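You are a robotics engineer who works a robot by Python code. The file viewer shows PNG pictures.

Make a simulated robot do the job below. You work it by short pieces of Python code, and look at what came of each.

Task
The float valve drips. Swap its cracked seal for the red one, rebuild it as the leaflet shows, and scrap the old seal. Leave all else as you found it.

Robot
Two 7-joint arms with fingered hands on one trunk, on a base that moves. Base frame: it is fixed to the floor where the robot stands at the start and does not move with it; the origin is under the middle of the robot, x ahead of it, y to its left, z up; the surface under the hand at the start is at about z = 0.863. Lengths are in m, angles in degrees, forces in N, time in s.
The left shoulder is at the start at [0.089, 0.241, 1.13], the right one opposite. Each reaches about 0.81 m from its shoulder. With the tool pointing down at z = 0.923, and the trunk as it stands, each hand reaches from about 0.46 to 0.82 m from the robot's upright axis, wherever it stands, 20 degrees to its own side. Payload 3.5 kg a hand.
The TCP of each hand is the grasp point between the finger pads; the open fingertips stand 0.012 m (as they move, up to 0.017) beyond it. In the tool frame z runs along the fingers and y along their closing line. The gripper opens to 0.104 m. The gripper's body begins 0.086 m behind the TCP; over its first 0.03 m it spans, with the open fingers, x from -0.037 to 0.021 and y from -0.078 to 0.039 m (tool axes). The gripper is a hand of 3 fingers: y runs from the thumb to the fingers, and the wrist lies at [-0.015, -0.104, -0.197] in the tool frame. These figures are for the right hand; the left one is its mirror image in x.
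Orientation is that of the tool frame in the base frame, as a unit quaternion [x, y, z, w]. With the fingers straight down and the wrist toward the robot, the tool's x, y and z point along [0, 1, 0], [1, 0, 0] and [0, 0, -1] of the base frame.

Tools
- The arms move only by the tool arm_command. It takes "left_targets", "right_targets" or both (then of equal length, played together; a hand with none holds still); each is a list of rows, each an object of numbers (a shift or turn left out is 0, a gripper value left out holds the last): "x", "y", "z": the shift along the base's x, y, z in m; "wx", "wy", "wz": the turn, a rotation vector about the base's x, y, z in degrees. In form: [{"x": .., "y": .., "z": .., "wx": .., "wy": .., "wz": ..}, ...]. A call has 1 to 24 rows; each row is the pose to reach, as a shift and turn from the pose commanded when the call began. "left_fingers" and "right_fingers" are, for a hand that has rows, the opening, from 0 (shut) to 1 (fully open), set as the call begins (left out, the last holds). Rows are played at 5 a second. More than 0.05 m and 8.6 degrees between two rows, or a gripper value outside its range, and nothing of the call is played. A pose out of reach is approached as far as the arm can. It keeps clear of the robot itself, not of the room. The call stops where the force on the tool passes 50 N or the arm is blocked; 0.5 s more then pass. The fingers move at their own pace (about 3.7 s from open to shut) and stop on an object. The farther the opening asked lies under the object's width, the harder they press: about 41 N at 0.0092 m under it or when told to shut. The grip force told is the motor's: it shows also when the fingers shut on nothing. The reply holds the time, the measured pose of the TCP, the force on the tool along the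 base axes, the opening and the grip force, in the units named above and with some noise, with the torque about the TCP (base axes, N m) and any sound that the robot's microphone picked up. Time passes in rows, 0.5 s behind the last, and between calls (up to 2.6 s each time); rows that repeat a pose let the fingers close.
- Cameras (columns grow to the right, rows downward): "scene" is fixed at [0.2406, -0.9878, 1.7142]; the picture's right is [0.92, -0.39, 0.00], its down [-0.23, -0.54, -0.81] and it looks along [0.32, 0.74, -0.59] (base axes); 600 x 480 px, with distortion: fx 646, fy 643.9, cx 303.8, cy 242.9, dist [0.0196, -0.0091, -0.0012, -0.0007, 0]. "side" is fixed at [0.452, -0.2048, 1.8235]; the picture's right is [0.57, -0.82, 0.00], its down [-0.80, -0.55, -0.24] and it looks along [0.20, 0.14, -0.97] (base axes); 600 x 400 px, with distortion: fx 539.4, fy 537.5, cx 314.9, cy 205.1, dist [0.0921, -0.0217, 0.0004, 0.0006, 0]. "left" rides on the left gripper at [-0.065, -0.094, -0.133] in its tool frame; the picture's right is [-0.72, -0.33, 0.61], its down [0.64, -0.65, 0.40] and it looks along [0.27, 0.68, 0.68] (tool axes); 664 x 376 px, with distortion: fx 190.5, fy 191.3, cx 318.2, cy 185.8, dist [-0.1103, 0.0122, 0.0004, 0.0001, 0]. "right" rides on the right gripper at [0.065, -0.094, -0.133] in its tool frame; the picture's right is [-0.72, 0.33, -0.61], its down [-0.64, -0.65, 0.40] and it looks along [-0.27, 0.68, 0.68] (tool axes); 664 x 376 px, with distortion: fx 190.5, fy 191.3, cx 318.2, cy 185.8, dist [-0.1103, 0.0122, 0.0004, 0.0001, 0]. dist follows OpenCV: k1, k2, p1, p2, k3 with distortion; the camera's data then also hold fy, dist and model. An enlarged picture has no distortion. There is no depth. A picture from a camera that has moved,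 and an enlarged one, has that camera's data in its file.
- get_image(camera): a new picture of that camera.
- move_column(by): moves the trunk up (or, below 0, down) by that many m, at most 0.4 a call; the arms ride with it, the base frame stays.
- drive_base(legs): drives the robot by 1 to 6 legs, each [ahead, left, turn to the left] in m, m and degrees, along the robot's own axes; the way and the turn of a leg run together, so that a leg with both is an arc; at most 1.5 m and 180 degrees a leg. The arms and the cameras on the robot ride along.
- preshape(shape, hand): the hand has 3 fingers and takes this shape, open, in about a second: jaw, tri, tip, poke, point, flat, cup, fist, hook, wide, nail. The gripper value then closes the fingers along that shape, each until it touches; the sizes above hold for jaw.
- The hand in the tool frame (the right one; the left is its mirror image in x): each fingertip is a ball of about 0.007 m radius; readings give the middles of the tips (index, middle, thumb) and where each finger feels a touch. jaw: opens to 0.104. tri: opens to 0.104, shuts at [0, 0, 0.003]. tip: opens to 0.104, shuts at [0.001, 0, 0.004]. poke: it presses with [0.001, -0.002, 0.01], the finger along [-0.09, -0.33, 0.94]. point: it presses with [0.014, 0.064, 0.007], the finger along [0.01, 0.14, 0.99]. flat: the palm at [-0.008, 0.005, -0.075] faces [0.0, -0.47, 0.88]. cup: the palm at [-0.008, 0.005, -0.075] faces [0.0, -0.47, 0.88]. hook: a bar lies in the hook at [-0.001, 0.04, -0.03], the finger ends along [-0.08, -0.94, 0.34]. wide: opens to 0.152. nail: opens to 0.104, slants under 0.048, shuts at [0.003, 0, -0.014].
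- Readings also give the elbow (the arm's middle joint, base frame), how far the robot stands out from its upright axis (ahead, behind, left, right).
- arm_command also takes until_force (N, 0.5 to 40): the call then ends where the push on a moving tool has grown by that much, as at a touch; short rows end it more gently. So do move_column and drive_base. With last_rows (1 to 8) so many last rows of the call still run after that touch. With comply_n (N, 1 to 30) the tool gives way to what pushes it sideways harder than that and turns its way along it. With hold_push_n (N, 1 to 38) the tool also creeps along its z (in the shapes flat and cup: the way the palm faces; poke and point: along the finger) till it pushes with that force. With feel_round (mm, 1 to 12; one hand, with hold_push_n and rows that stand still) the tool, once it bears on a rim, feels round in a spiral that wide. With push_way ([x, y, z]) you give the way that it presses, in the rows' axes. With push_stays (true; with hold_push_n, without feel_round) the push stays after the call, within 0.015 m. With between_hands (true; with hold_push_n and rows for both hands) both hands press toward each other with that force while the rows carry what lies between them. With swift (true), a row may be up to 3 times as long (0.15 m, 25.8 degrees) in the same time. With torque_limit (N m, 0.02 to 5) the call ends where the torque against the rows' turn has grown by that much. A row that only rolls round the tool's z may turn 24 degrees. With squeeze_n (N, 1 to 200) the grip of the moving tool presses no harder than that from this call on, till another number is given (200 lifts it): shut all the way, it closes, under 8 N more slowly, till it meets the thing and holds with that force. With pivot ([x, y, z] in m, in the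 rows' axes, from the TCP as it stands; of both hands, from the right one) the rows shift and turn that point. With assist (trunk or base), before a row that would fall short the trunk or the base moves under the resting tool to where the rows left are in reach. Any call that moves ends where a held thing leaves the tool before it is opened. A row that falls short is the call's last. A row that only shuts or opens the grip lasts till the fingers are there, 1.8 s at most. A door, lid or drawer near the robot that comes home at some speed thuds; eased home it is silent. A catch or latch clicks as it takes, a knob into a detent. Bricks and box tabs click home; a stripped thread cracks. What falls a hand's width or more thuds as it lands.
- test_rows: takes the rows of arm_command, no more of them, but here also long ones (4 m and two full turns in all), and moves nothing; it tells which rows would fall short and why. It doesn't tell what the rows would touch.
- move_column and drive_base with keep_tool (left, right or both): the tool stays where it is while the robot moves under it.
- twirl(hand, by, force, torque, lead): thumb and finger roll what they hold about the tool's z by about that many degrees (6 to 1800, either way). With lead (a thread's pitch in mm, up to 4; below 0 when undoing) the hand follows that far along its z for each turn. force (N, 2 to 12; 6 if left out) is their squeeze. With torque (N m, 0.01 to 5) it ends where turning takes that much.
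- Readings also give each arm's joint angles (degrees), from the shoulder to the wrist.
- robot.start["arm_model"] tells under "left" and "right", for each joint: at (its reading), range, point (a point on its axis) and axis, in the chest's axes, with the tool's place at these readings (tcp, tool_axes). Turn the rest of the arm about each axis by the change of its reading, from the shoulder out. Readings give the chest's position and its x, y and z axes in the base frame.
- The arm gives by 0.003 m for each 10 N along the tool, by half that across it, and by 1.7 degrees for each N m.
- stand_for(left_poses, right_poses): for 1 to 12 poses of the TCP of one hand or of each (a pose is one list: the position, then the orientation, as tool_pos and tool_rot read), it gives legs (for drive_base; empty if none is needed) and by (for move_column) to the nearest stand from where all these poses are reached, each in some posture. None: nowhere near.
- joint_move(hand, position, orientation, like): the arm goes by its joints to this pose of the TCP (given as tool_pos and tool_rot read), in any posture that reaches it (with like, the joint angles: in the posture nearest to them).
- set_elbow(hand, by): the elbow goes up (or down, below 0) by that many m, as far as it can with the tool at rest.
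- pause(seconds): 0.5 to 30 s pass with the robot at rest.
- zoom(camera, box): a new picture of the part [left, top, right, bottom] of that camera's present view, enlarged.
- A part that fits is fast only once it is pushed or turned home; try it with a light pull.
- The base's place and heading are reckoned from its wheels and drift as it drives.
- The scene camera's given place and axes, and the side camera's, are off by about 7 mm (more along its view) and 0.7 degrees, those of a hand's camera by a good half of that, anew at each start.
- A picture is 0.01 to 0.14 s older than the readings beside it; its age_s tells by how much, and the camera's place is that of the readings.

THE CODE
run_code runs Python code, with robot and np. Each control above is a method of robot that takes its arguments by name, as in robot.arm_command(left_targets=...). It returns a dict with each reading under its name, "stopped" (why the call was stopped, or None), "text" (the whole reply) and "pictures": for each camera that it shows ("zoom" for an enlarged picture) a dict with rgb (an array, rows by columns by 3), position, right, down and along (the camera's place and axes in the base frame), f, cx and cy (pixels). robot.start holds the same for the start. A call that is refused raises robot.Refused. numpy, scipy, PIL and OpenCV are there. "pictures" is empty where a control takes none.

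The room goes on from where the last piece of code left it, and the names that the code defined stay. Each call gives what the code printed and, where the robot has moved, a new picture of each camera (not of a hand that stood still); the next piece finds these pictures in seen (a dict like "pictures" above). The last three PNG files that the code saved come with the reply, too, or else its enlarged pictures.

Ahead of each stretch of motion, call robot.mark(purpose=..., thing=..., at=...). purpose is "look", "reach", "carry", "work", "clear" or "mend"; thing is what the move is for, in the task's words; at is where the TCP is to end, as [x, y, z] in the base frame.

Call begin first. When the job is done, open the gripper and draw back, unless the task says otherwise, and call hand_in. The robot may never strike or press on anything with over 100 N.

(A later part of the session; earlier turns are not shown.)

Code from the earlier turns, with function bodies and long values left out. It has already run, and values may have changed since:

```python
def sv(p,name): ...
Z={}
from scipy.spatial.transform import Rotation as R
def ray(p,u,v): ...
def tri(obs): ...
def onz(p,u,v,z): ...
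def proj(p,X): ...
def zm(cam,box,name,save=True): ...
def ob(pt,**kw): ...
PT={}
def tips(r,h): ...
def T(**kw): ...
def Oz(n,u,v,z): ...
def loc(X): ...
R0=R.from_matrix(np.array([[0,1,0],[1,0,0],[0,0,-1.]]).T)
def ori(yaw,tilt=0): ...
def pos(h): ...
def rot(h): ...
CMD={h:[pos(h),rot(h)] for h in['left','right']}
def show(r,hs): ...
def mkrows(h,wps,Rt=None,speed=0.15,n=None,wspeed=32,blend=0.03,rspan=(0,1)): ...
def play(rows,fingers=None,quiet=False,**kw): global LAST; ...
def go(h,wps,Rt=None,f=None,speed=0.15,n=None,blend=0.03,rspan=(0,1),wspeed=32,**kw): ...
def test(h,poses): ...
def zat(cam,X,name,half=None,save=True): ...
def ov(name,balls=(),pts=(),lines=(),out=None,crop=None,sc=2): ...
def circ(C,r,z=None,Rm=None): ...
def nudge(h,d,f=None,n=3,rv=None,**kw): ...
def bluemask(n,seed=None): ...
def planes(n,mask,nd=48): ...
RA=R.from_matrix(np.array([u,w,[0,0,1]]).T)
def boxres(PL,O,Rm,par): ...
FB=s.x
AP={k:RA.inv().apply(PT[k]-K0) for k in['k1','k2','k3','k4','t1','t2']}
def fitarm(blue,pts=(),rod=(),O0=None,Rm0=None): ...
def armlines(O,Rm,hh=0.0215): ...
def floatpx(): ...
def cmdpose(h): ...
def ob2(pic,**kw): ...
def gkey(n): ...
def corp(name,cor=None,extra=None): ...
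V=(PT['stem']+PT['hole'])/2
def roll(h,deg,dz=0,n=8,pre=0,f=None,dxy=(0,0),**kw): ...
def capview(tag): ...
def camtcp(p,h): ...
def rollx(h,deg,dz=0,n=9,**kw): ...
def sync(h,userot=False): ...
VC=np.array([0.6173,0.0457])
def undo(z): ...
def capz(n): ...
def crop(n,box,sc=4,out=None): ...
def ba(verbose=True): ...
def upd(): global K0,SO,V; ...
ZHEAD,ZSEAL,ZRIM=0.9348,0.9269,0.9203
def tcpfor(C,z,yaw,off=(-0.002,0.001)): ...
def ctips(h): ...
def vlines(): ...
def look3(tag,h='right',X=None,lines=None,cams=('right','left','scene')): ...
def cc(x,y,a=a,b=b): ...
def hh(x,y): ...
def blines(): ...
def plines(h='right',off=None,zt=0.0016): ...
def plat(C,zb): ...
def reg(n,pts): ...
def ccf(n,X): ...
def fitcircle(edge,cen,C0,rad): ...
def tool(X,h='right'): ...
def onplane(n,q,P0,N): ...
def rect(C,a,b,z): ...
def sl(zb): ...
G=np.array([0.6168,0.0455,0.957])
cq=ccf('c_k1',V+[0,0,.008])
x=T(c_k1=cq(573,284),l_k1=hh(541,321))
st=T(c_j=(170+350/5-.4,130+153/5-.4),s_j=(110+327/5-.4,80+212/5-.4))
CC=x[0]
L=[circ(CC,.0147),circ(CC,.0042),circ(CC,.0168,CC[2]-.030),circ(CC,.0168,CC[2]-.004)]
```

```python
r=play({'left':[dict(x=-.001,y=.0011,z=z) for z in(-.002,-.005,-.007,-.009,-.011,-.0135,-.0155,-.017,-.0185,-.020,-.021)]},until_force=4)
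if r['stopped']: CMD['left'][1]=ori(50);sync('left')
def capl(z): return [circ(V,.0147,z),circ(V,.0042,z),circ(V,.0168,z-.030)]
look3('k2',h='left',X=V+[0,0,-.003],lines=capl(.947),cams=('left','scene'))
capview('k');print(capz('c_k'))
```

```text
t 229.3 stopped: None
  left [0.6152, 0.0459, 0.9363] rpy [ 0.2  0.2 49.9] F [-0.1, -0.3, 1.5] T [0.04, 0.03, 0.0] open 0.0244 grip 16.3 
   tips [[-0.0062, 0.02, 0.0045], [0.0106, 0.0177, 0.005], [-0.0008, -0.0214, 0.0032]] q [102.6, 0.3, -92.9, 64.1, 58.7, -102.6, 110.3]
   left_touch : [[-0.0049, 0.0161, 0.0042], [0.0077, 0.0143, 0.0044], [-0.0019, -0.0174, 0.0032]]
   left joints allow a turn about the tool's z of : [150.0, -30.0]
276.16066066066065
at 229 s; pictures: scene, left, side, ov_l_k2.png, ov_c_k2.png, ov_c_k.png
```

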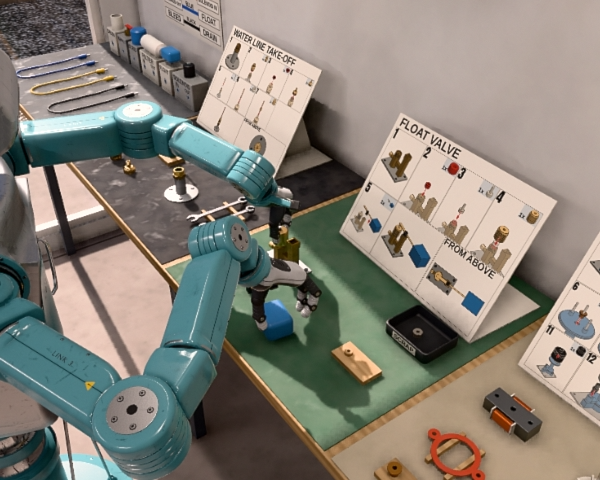

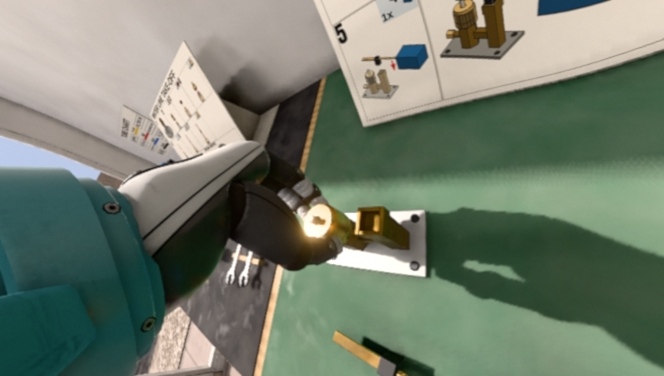

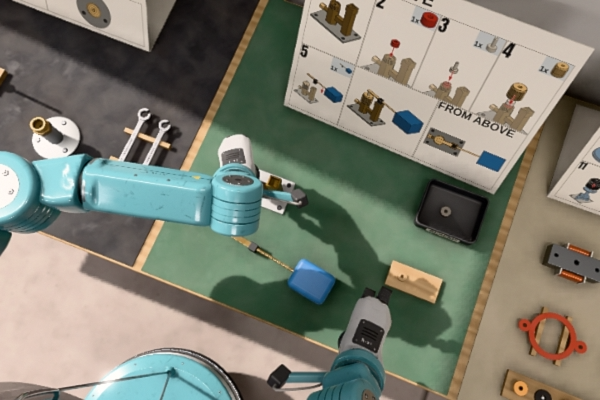

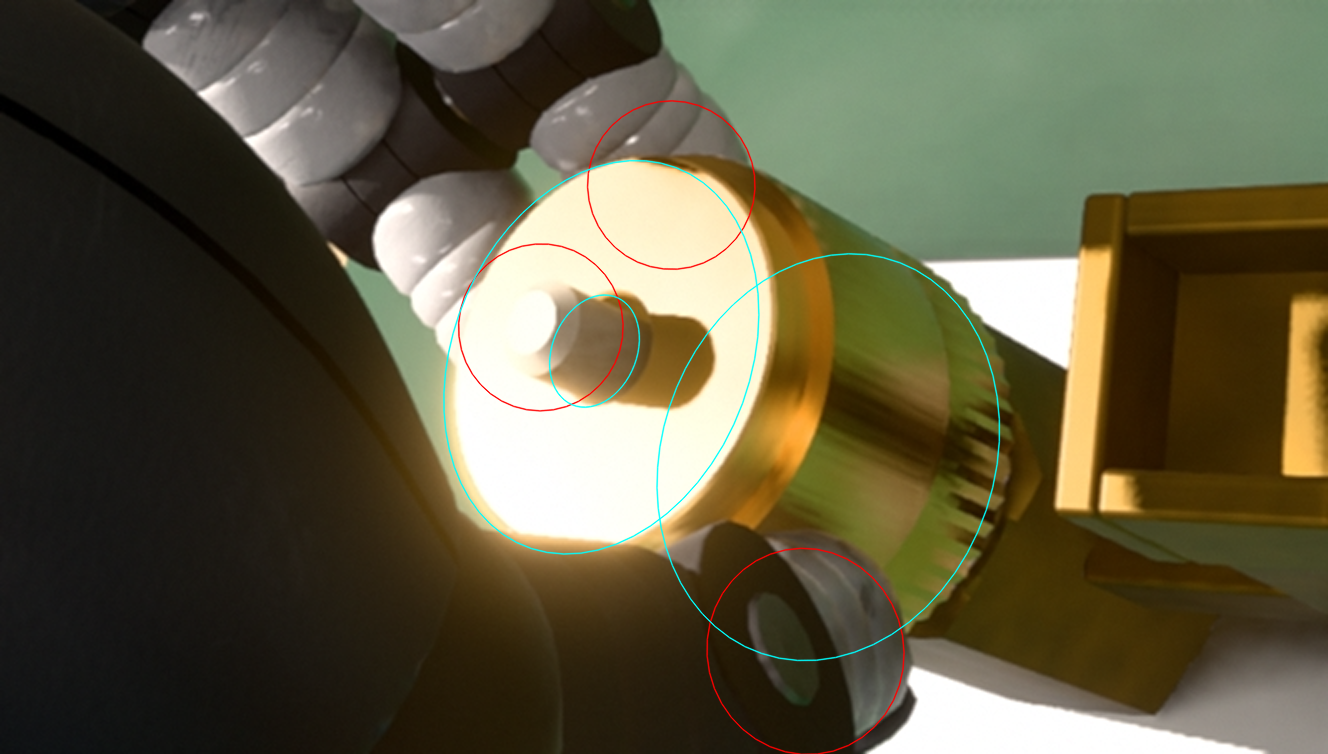

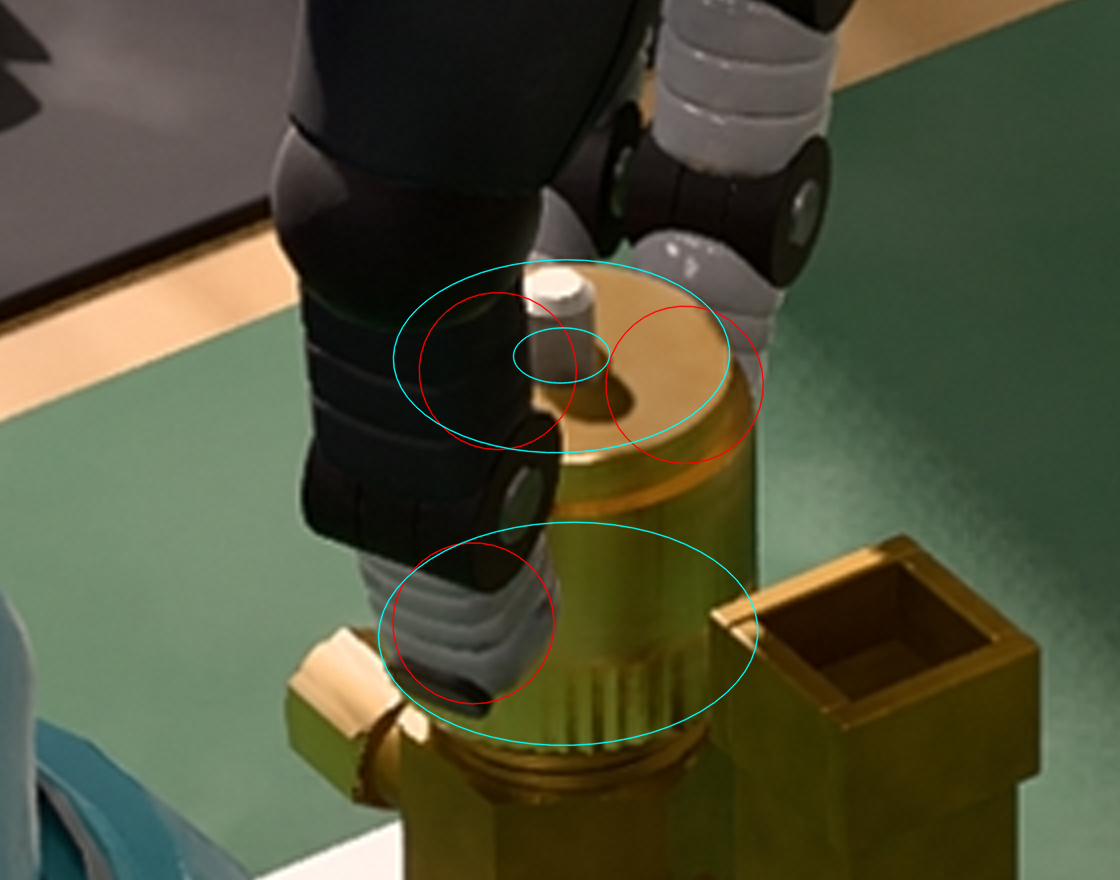

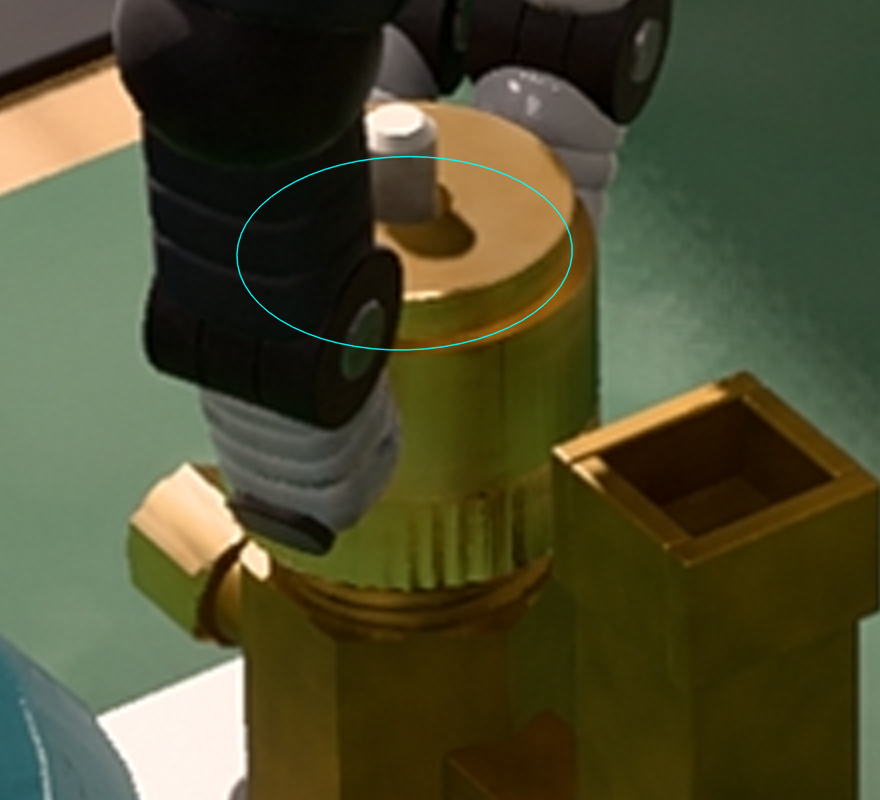

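```python
robot.mark(purpose='work',thing='valve cap',at=[float(VC[0]),float(VC[1]),0.930])
r=roll('left',-80,-0.0012,n=11,dxy=(0.0017,0.0003),torque_limit=0.3)
capview('k');print(capz('c_k'))
def capbot(n):
    p=corp(n);ref=corp('c_a');dv=p['cy']-ref['cy'];du=int(round(p['cx']-ref['cx']))
    pr=Z[n]['rgb'].astype(float)[:,240+du:256+du,1].mean(1);seg=np.arange(255,298)+int(round(dv));d=pr[seg-1]-pr[seg+1];i=np.argmax(d);a,b,c=d[i-1:i+2];v=seg[i]+0.5*(a-c)/(a-2*b+c)
    return (v-p['cy'])/p['f']*ref['f']+ref['cy']
print('as found',capbot('c_v3'),capbot('valve'))
```

```text
t 232.0 stopped: None
  left [0.6174, 0.0469, 0.9352] rpy [  0.    0.3 -30. ] F [0.2, -1.2, 3.0] T [-0.04, 0.0, 0.04] open 0.0244 grip 15.7 
   tips [[-0.0062, 0.02, 0.0045], [0.0106, 0.0177, 0.005], [0.0004, -0.0211, 0.0029]] q [102.0, 24.6, -91.4, 85.3, 70.0, -58.2, 36.9]
   left_touch : [[-0.0051, 0.0161, 0.0044], [0.0081, 0.0145, 0.004], [-0.001, -0.0156, 0.0032]]
   left joints allow a turn about the tool's z of : [70.0, -110.0]
277.15734265734267
as found 289.1526912181303 288.65032422665723
at 232 s; pictures: scene, left, side, ov_c_k.png
```

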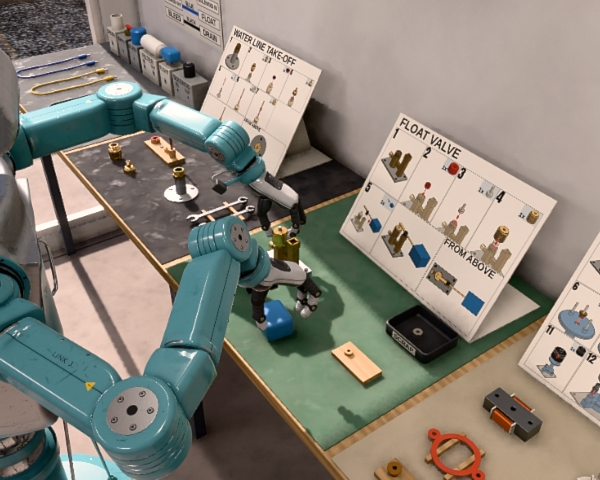

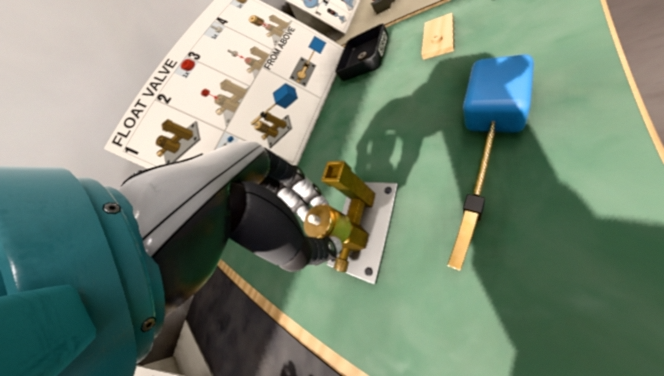

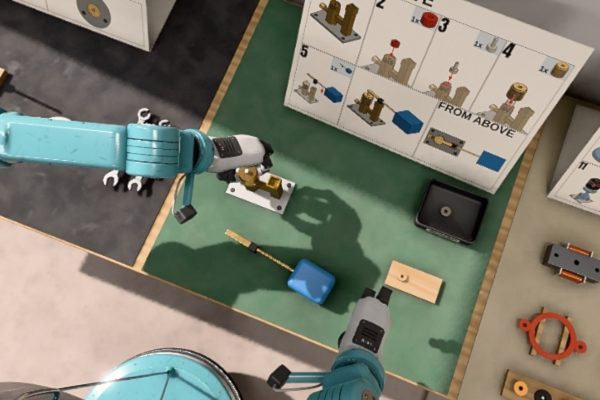

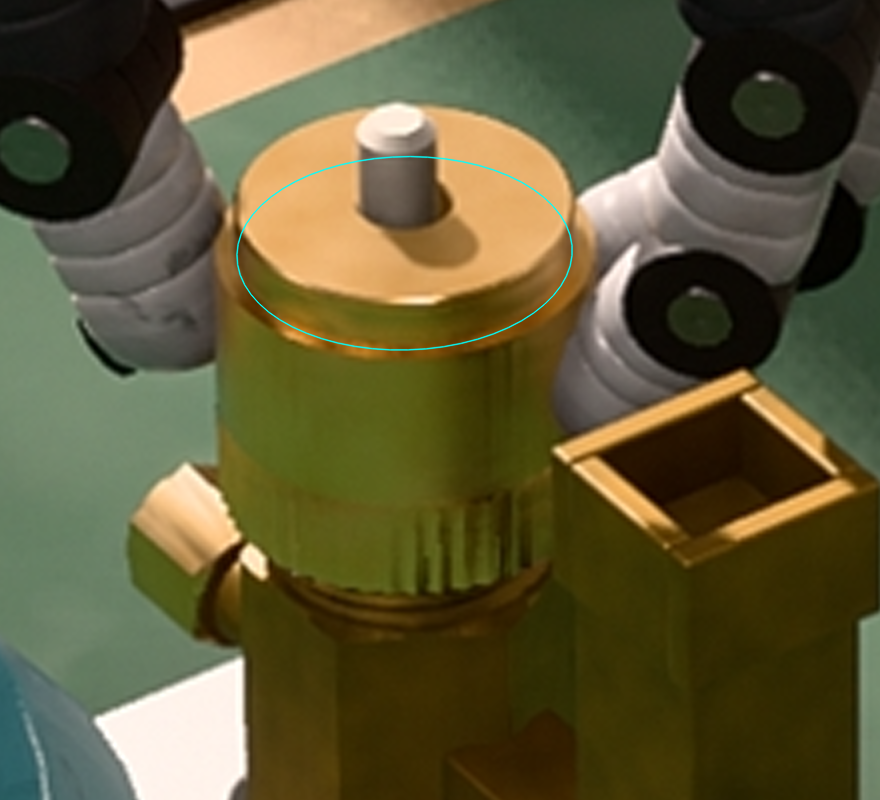

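```python
def screw(z,sq=16,n=9,tl=0.3):
    c=CMD['left'][0];yaw=(CMD['left'][1]*R0.inv()).as_euler('xyz',degrees=True)[2]
    roll('left',50-yaw,z-c[2],n=max(3,int(round((50-yaw)/10))),pre=2,f=0.039,dxy=VC-c[:2],quiet=True)
    play({'left':[{}]},{'left':0},squeeze_n=sq,quiet=True)
    return roll('left',-80,-0.0008,n=n,torque_limit=tl,quiet=True)
prev=277.16;NS=1
for k in range(9):
    r=screw(0.9355-0.00055*k);NS+=1
    capview('k');zz=capz('c_k');print(NS,round(zz,2),r['stopped'],r['left_ft_force'],r['left_ft_torque'],r.get('heard'))
    if r['stopped'] or 'heard' in r or zz-prev<0.4: break
    prev=zz
```

```text
2 278.68 None [-0.3, 0.1, 0.3] [-0.01, 0.0, 0.0] None
3 279.76 None [0.3, -0.8, -0.4] [0.01, 0.0, 0.01] None
4 280.89 None [2.2, 0.9, 0.0] [-0.03, 0.0, 0.01] None
5 281.8 None [0.2, 0.0, 0.7] [0.01, 0.0, 0.01] None
6 283.13 None [-0.1, -1.4, 0.4] [0.02, -0.02, 0.02] None
7 284.36 None [1.3, 1.1, -0.1] [0.01, -0.03, 0.0] None
8 285.75 None [1.6, 2.0, -0.2] [-0.01, -0.01, 0.01] None
9 286.44 None [1.4, -0.3, 0.3] [-0.04, -0.06, 0.05] None
10 287.51 None [0.8, 1.5, 0.0] [0.04, 0.04, 0.03] None
at 295 s; pictures: scene, left, side, ov_c_k.png
```

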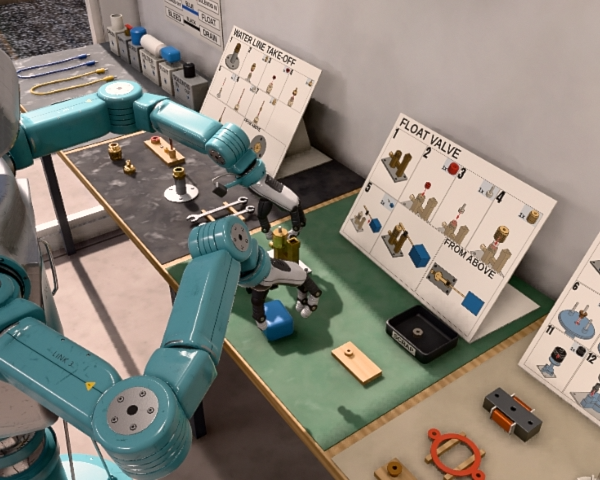

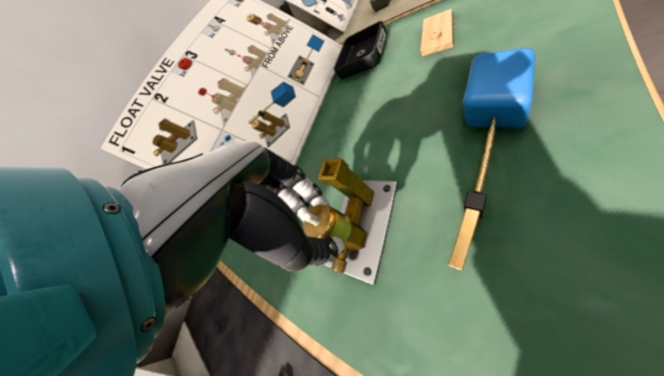

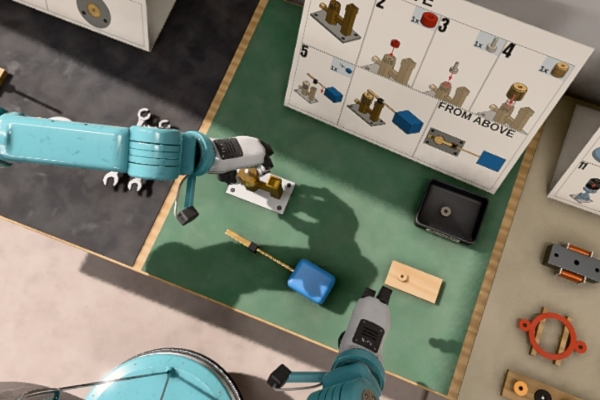

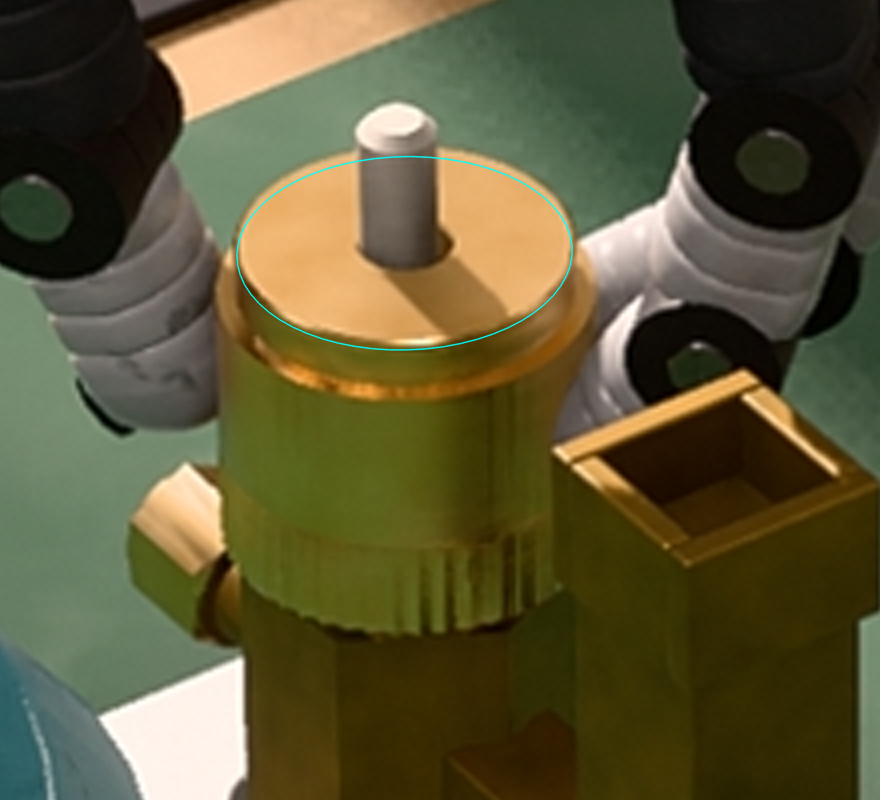

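```python
r=screw(0.9305,sq=20,n=12,tl=0.28);show(r,['left'])
capview('k');print(capz('c_k'))
```

```text
t 301.9 stopped: None
  left [0.6176, 0.0456, 0.9295] rpy [  0.4   0.4 -29.8] F [1.8, -2.4, 0.5] T [-0.02, -0.06, 0.07] open 0.0248 grip 19.9 
   tips [[-0.006, 0.0197, 0.0031], [0.011, 0.0182, 0.0045], [-0.0005, -0.0202, 0.0027]] q [102.9, 24.3, -94.1, 85.3, 70.2, -56.5, 38.1]
   left_touch : [[-0.0038, 0.0158, 0.0036], [0.0086, 0.0138, 0.0047], [-0.0014, -0.0168, 0.0027]]
   left joints allow a turn about the tool's z of : [70.0, -110.0]
288.5663900414938
at 302 s; pictures: scene, side, ov_c_k.png
```

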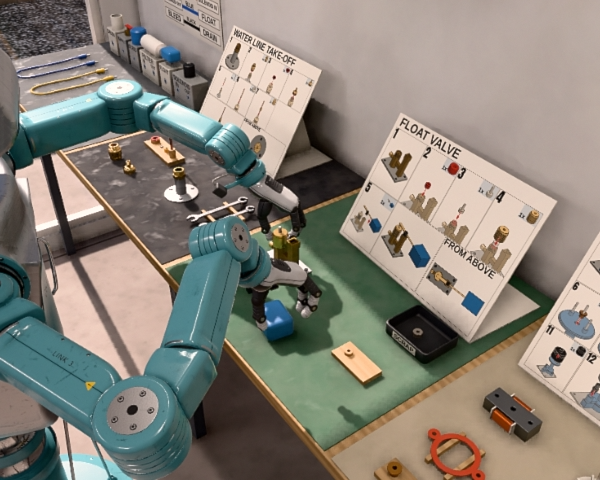

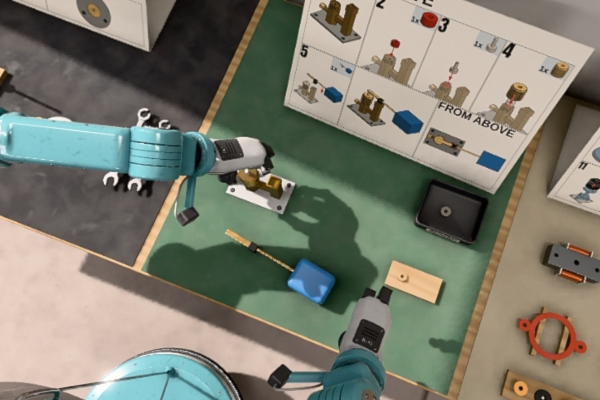

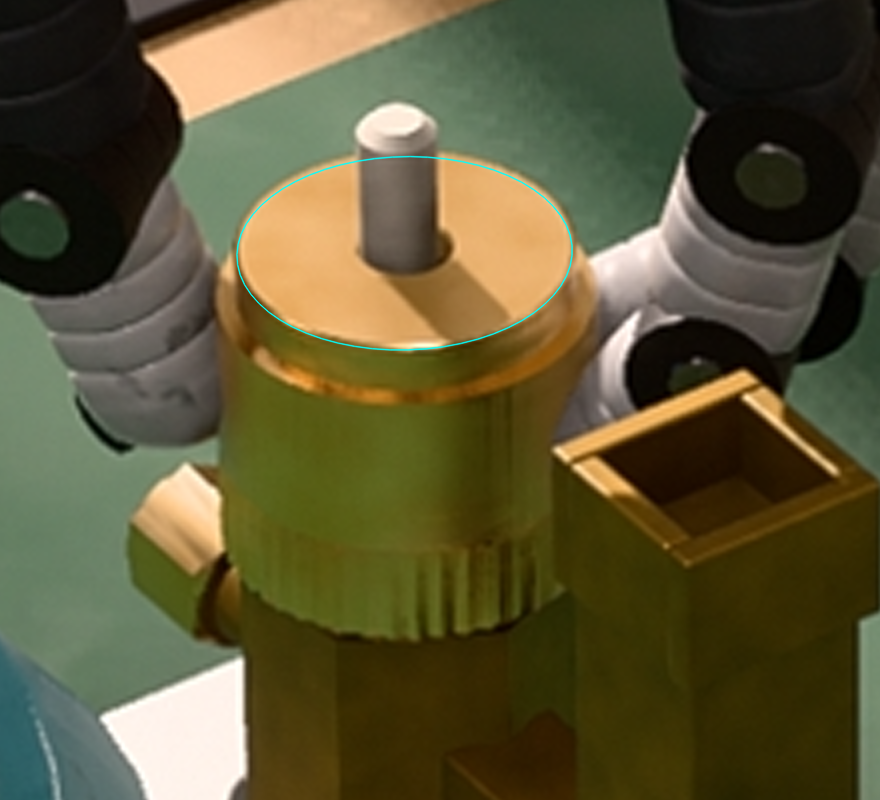

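```python
import inspect
print(CMD['left'][0], CMD['left'][1].as_quat(), CMD['right'][0])
```

```text
[0.6173 0.0457 0.9297] [0.866 0.5   0.    0.   ] [ 0.51 -0.25  0.99]
at 302 s; pictures: none, as the robot has not moved
```

```python
robot.mark(purpose='work',thing='valve cap',at=[0.6173,0.0457,0.9292])
r=screw(0.930,sq=20,n=18,tl=0.3)
print(r['text'])
capview('k');print(capz('c_k'))
print((rot('left')*R0.inv()).as_euler('xyz',degrees=True))
```

```text
time_s: 310.0
left_tool_pos: [0.6156, 0.0479, 0.9291]
left_tool_rot: [0.646, 0.763, -0.002, -0.003]
left_ft_force: [-1.4, 0.7, -0.8]
left_ft_torque: [0.03, -0.03, 0.26]
left_opening: 0.024
left_finger_force: 19.7
left_shape: jaw
left_fingertips: [[-0.0062, 0.0207, 0.0038], [0.0114, 0.0162, 0.0039], [-0.0021, -0.0207, 0.0033]]
left_touch: [[-0.0059, 0.0173, 0.0041], [0.0087, 0.0123, 0.0032], [-0.0016, -0.0169, 0.0033]]
left_joint angles: [105.1, 15.6, -96.9, 84.8, 58.0, -78.9, 83.6]
left_elbow: [0.3875, 0.2933, 1.1491]
right_tool_pos: [0.5101, -0.25, 0.9907]
right_tool_rot: [0.655, 0.756, -0.002, 0.002]
right_ft_force: [-0.4, 0.1, 0.2]
right_ft_torque: [-0.02, -0.01, -0.05]
right_opening: 0.0587
right_finger_force: 0.0
right_shape: jaw
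right_fingertips: [[0.0061, 0.0374, 0.0037], [-0.0104, 0.0366, 0.0044], [-0.0004, -0.038, 0.0028]]
right_joint angles: [94.0, 63.2, -70.2, 123.2, -114.1, 79.8, -128.9]
right_elbow: [0.2504, -0.4988, 1.1226]
left joints allow a turn about the tool's z of: [110.0, -70.0]
trunk travel left (down, up): [-0.23, 0.524]
robot x, y, heading: [-0.001, -0.0011, -0.1]
stands out: [0.671, 0.24, 0.358, 0.567]
chest position: [0.0685, 0.0012, 1.137]
chest axes: [[0.9818, -0.0002, -0.1899], [0.0002, 1.0, 0.0001], [0.1899, -0.0001, 0.9818]]
stopped in row 10 (left hand): the torque grew by the amount asked; the commanded pose is now the measured one
289.17
[0.1143 0.3971 9.494 ]
at 310 s; pictures: scene, left, side, ov_c_k.png
```

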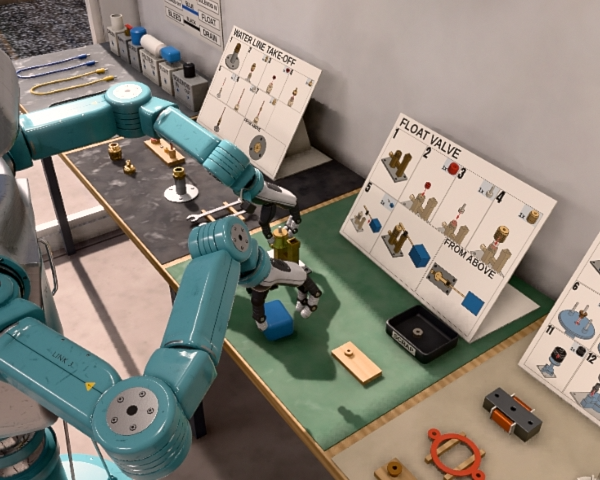

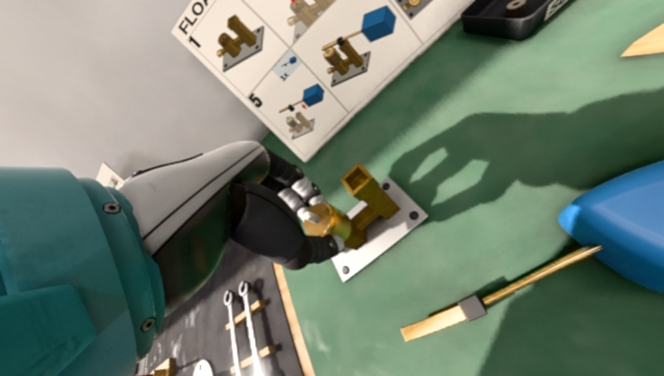

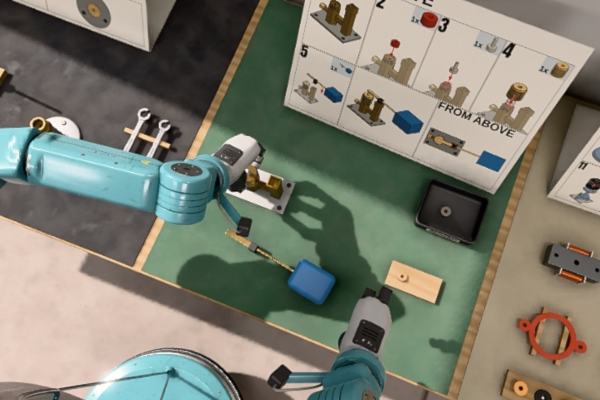

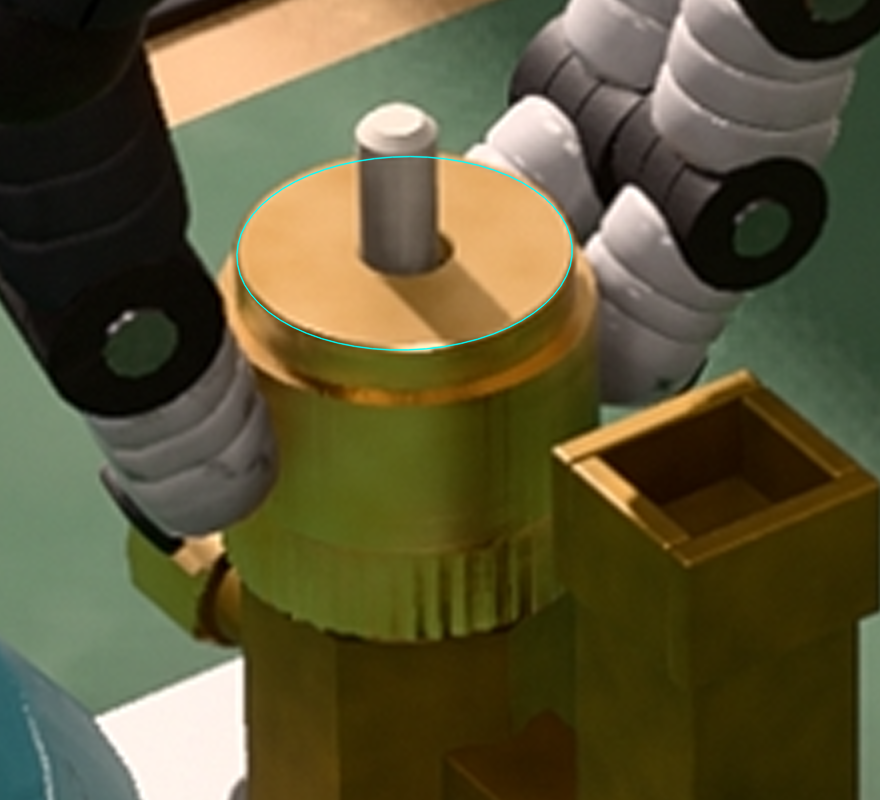

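```python
CMD['left'][1]=rot('left');sync('left')
print(AP, FB, RA, PT)
```

```text
sync left [0.6168 0.0475 0.9286] [0.  1.  8.7] 0.61
{'k1': array([-0.0066, -0.0067, -0.0001]), 'k2': array([ 0.0066, -0.0068,  0.0005]), 'k3': array([ 0.0066,  0.0068, -0.    ]), 'k4': array([-0.0066,  0.0067, -0.0003]), 't1': array([-0.0547, -0.0043, -0.0029]), 't2': array([-0.0548,  0.0049, -0.0026])} [ 0.1183 -0.0004 -0.0032  0.0349  0.0263  0.0214  0.009 ] Rotation.from_matrix(array([[ 0.2303,  0.9731,  0.    ],
                            [-0.9731,  0.2303, -0.    ],
                            [-0.    ,  0.    ,  1.    ]])) {'b1': array([ 0.6436, -0.2397,  0.8736]), 'b2': array([ 0.6634, -0.3267,  0.8741]), 'b3': array([ 0.6212, -0.3367,  0.8736]), 'b4': array([ 0.6011, -0.2492,  0.873 ]), 'k1': array([0.62  , 0.0037, 0.9612]), 'k2': array([ 0.6229, -0.0091,  0.9619]), 'k3': array([ 0.6361, -0.006 ,  0.9613]), 'k4': array([0.633 , 0.0067, 0.961 ]), 'p1': array([0.5777, 0.0771, 0.8684]), 'p2': array([ 0.6028, -0.0311,  0.8682]), 'p3': array([ 0.6641, -0.0167,  0.8676]), 'p4': array([0.6391, 0.0913, 0.8681]), 'red': array([ 0.6344, -0.2834,  0.8839]), 'ring': array([ 0.6275, -0.2664,  0.8808]), 'sc1': array([0.5881, 0.0698, 0.8706]), 'sc2': array([ 0.6088, -0.0196,  0.8709]), 'sc3': array([ 0.6534, -0.0094,  0.8707]), 't1': array([0.6112, 0.0509, 0.9586]), 't2': array([0.6201, 0.0531, 0.9589]), 'hole': array([0.6173, 0.0456, 0.9405]), 'so1': array([0.6159, 0.0064, 0.9457]), 'so2': array([ 0.6201, -0.013 ,  0.9459]), 'so3': array([ 0.6402, -0.0086,  0.9458]), 'so4': array([0.6358, 0.0111, 0.9456]), 'stem': array([0.6172, 0.0456, 0.9544]), 'sc4': array([0.6329, 0.0803, 0.8699]), 'sealtop': array([0.6173, 0.0458, 0.9268]), 'hx': array([0.6065, 0.0346, 0.8684]), 'hx2': array([0.6039, 0.0537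, 0.9105])}
at 310 s; pictures: scene, side
```

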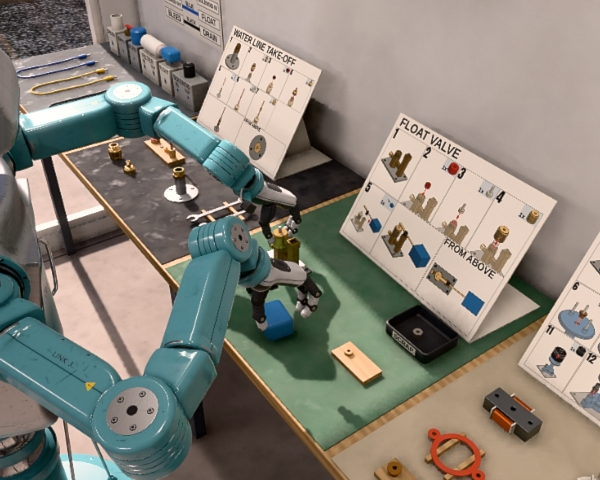

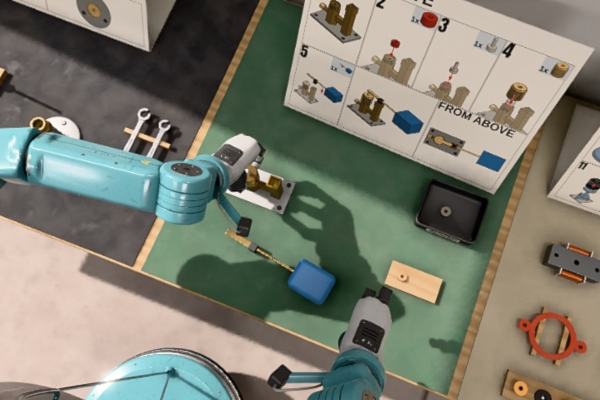

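```python
O0=np.array([0.52,-0.033,0.887]);Rm0=R.from_euler('z',-6,degrees=True)*RA
zm('side',[218,222,344,306],'s_a2',False)
zm('left',[390,200,664,355],'l_a2',False)
zat('right',[0.53,-0.11,0.885],'r_a2',130,False)
for n in ['s_a2','l_a2','r_a2']: ov(n,lines=armlines(O0,Rm0))
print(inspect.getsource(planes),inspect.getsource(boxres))
```

```text
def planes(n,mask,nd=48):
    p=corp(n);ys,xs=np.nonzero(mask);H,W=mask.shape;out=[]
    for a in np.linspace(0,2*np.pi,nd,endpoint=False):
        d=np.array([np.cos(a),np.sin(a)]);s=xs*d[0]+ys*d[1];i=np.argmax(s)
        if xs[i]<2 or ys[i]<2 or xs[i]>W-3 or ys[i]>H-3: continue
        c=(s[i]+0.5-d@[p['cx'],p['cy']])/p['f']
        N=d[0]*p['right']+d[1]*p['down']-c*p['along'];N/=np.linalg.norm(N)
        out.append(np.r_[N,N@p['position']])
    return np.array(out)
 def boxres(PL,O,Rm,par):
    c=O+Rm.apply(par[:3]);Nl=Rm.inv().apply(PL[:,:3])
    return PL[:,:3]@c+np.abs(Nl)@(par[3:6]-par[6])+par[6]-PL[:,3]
at 310 s; pictures: ov_s_a2.png, ov_l_a2.png, ov_r_a2.png
```

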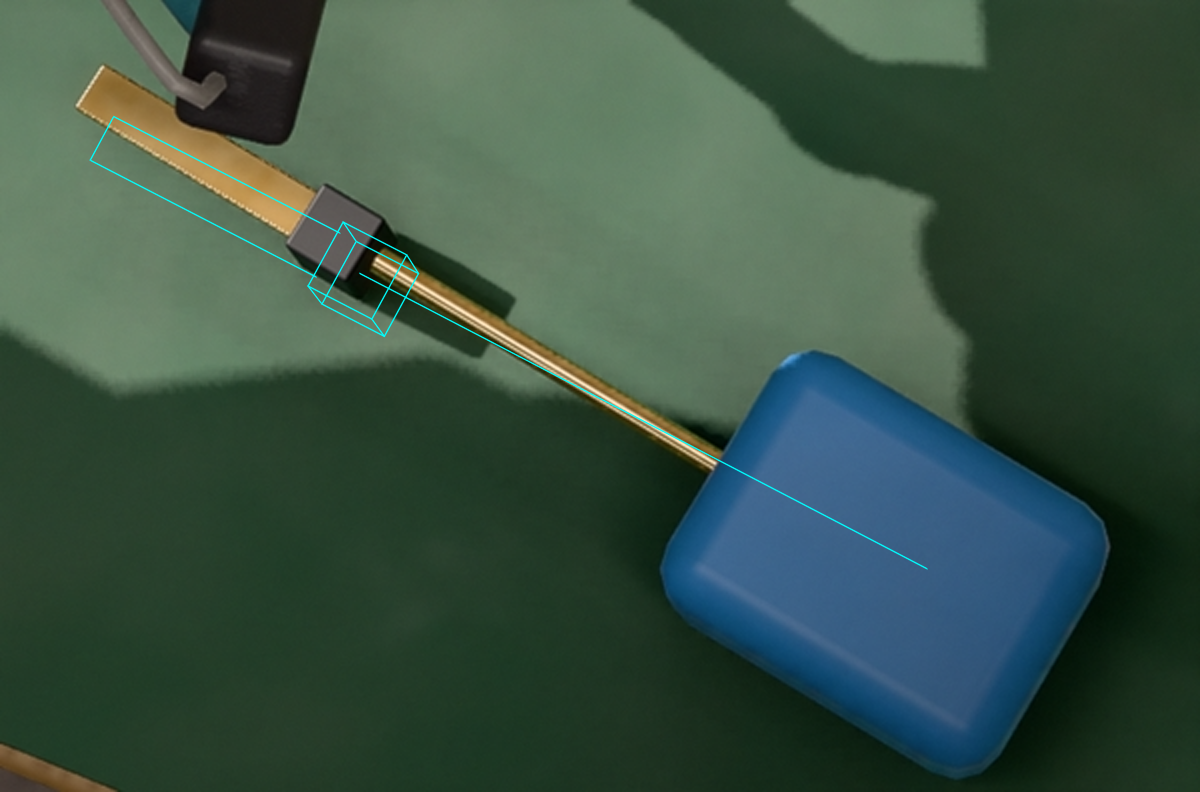

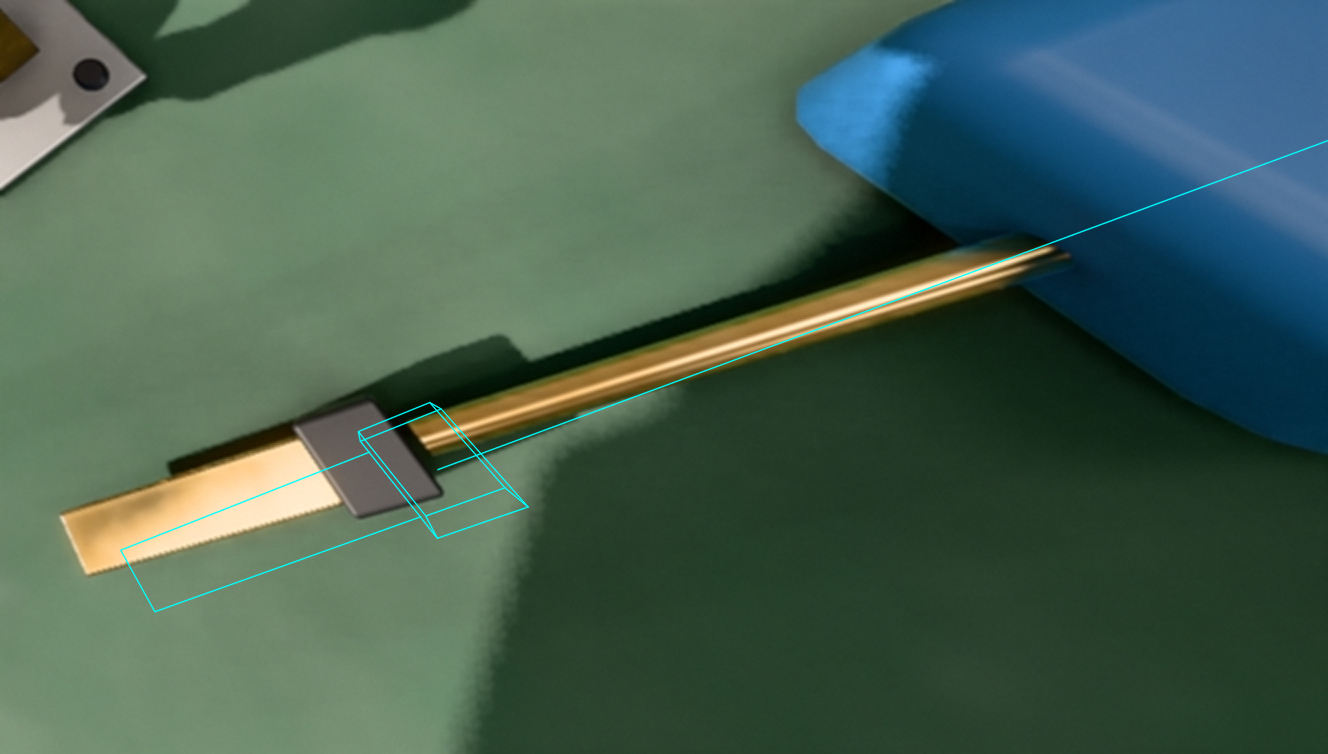

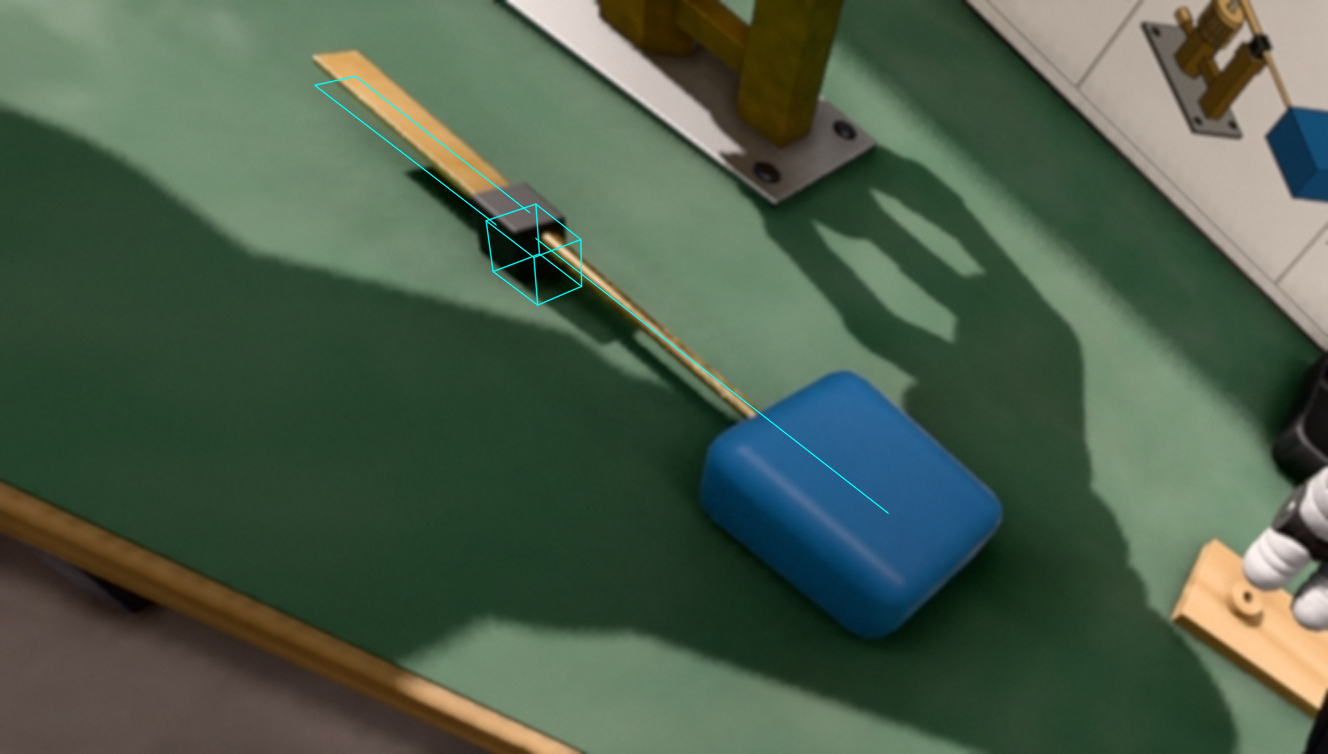

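```python
reg('r_a2',[('p2',hh(776,201)),('p3',hh(876,143)),('sc2',hh(767,171)),('sc3',hh(845,128))])
reg('l_a2',[('p2',hh(146,76)),('sc2',hh(91,74))])
def P(n,**k): return [(a,n,*hh(*b)) for a,b in k.items()]
pts=P('s_a2',k1=(287,241),k2=(347,279),k3=(385,219),k4=(326,183),t1=(76,106),t2=(104,65))+P('l_a2',k4=(293,425),k3=(371,400),k2=(443,493),k1=(358,518),t2=(60,516),t1=(87,575))+P('r_a2',k1=(474,197),k2=(516,235),k3=(566,217),k4=(527,181),t1=(313,57),t2=(356,51))
Om,Rmm=fitarm(['s_a2','r_a2'],pts,O0=O0,Rm0=Rm0)
FC=Om+Rmm.apply(FB[:3]);print(FC)
for n in ['s_a2','r_a2']: ov(n,lines=armlines(Om,Rmm))
zat('right',Om-[0,0,0.01],'r_hub',None,False);ov('r_hub',lines=armlines(Om,Rmm))
```

```text
reg r_a2 [ 1.  -0.2  0.2] [0.01 0.1  0.07] [-0.2  0.8  0.3  0.1  0.1 -0.8 -0.  -0.1]
reg l_a2 [ 0.6 -0.3 -0.6] [ 0.01  0.05 -0.01] [ 0.5  0.  -0.4 -0.1]
O [ 0.5235 -0.0257  0.8874] rel. seated (roll,pitch,yaw) [ 0.5 -0.  -9.4] res 0.26664440356568914 [ 0.3 -0.7 -0.1  0.1 -0.4 -0.1  0.   0.1  0.  -0.  -0.2 -0.   0.2  0.
  0.  -0.2 -0.  -0.   0.2  0.1  0.   0.2  0.4 -0.   0.  -0.1 -0.  -0.1
  0.3  0.   0.4  0.4  0.1  0.6  0.6  0.1 -0.6 -0.2 -0.4 -1.   0.4 -0.2
 -0.1 -0.1 -0.1  0.1 -0.7 -0.5 -0.1  0.  -0.  -0.2 -0.  -0.1]
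[ 0.5311 -0.1437  0.8843]
at 310 s; pictures: ov_s_a2.png, ov_r_a2.png, ov_r_hub.png
```

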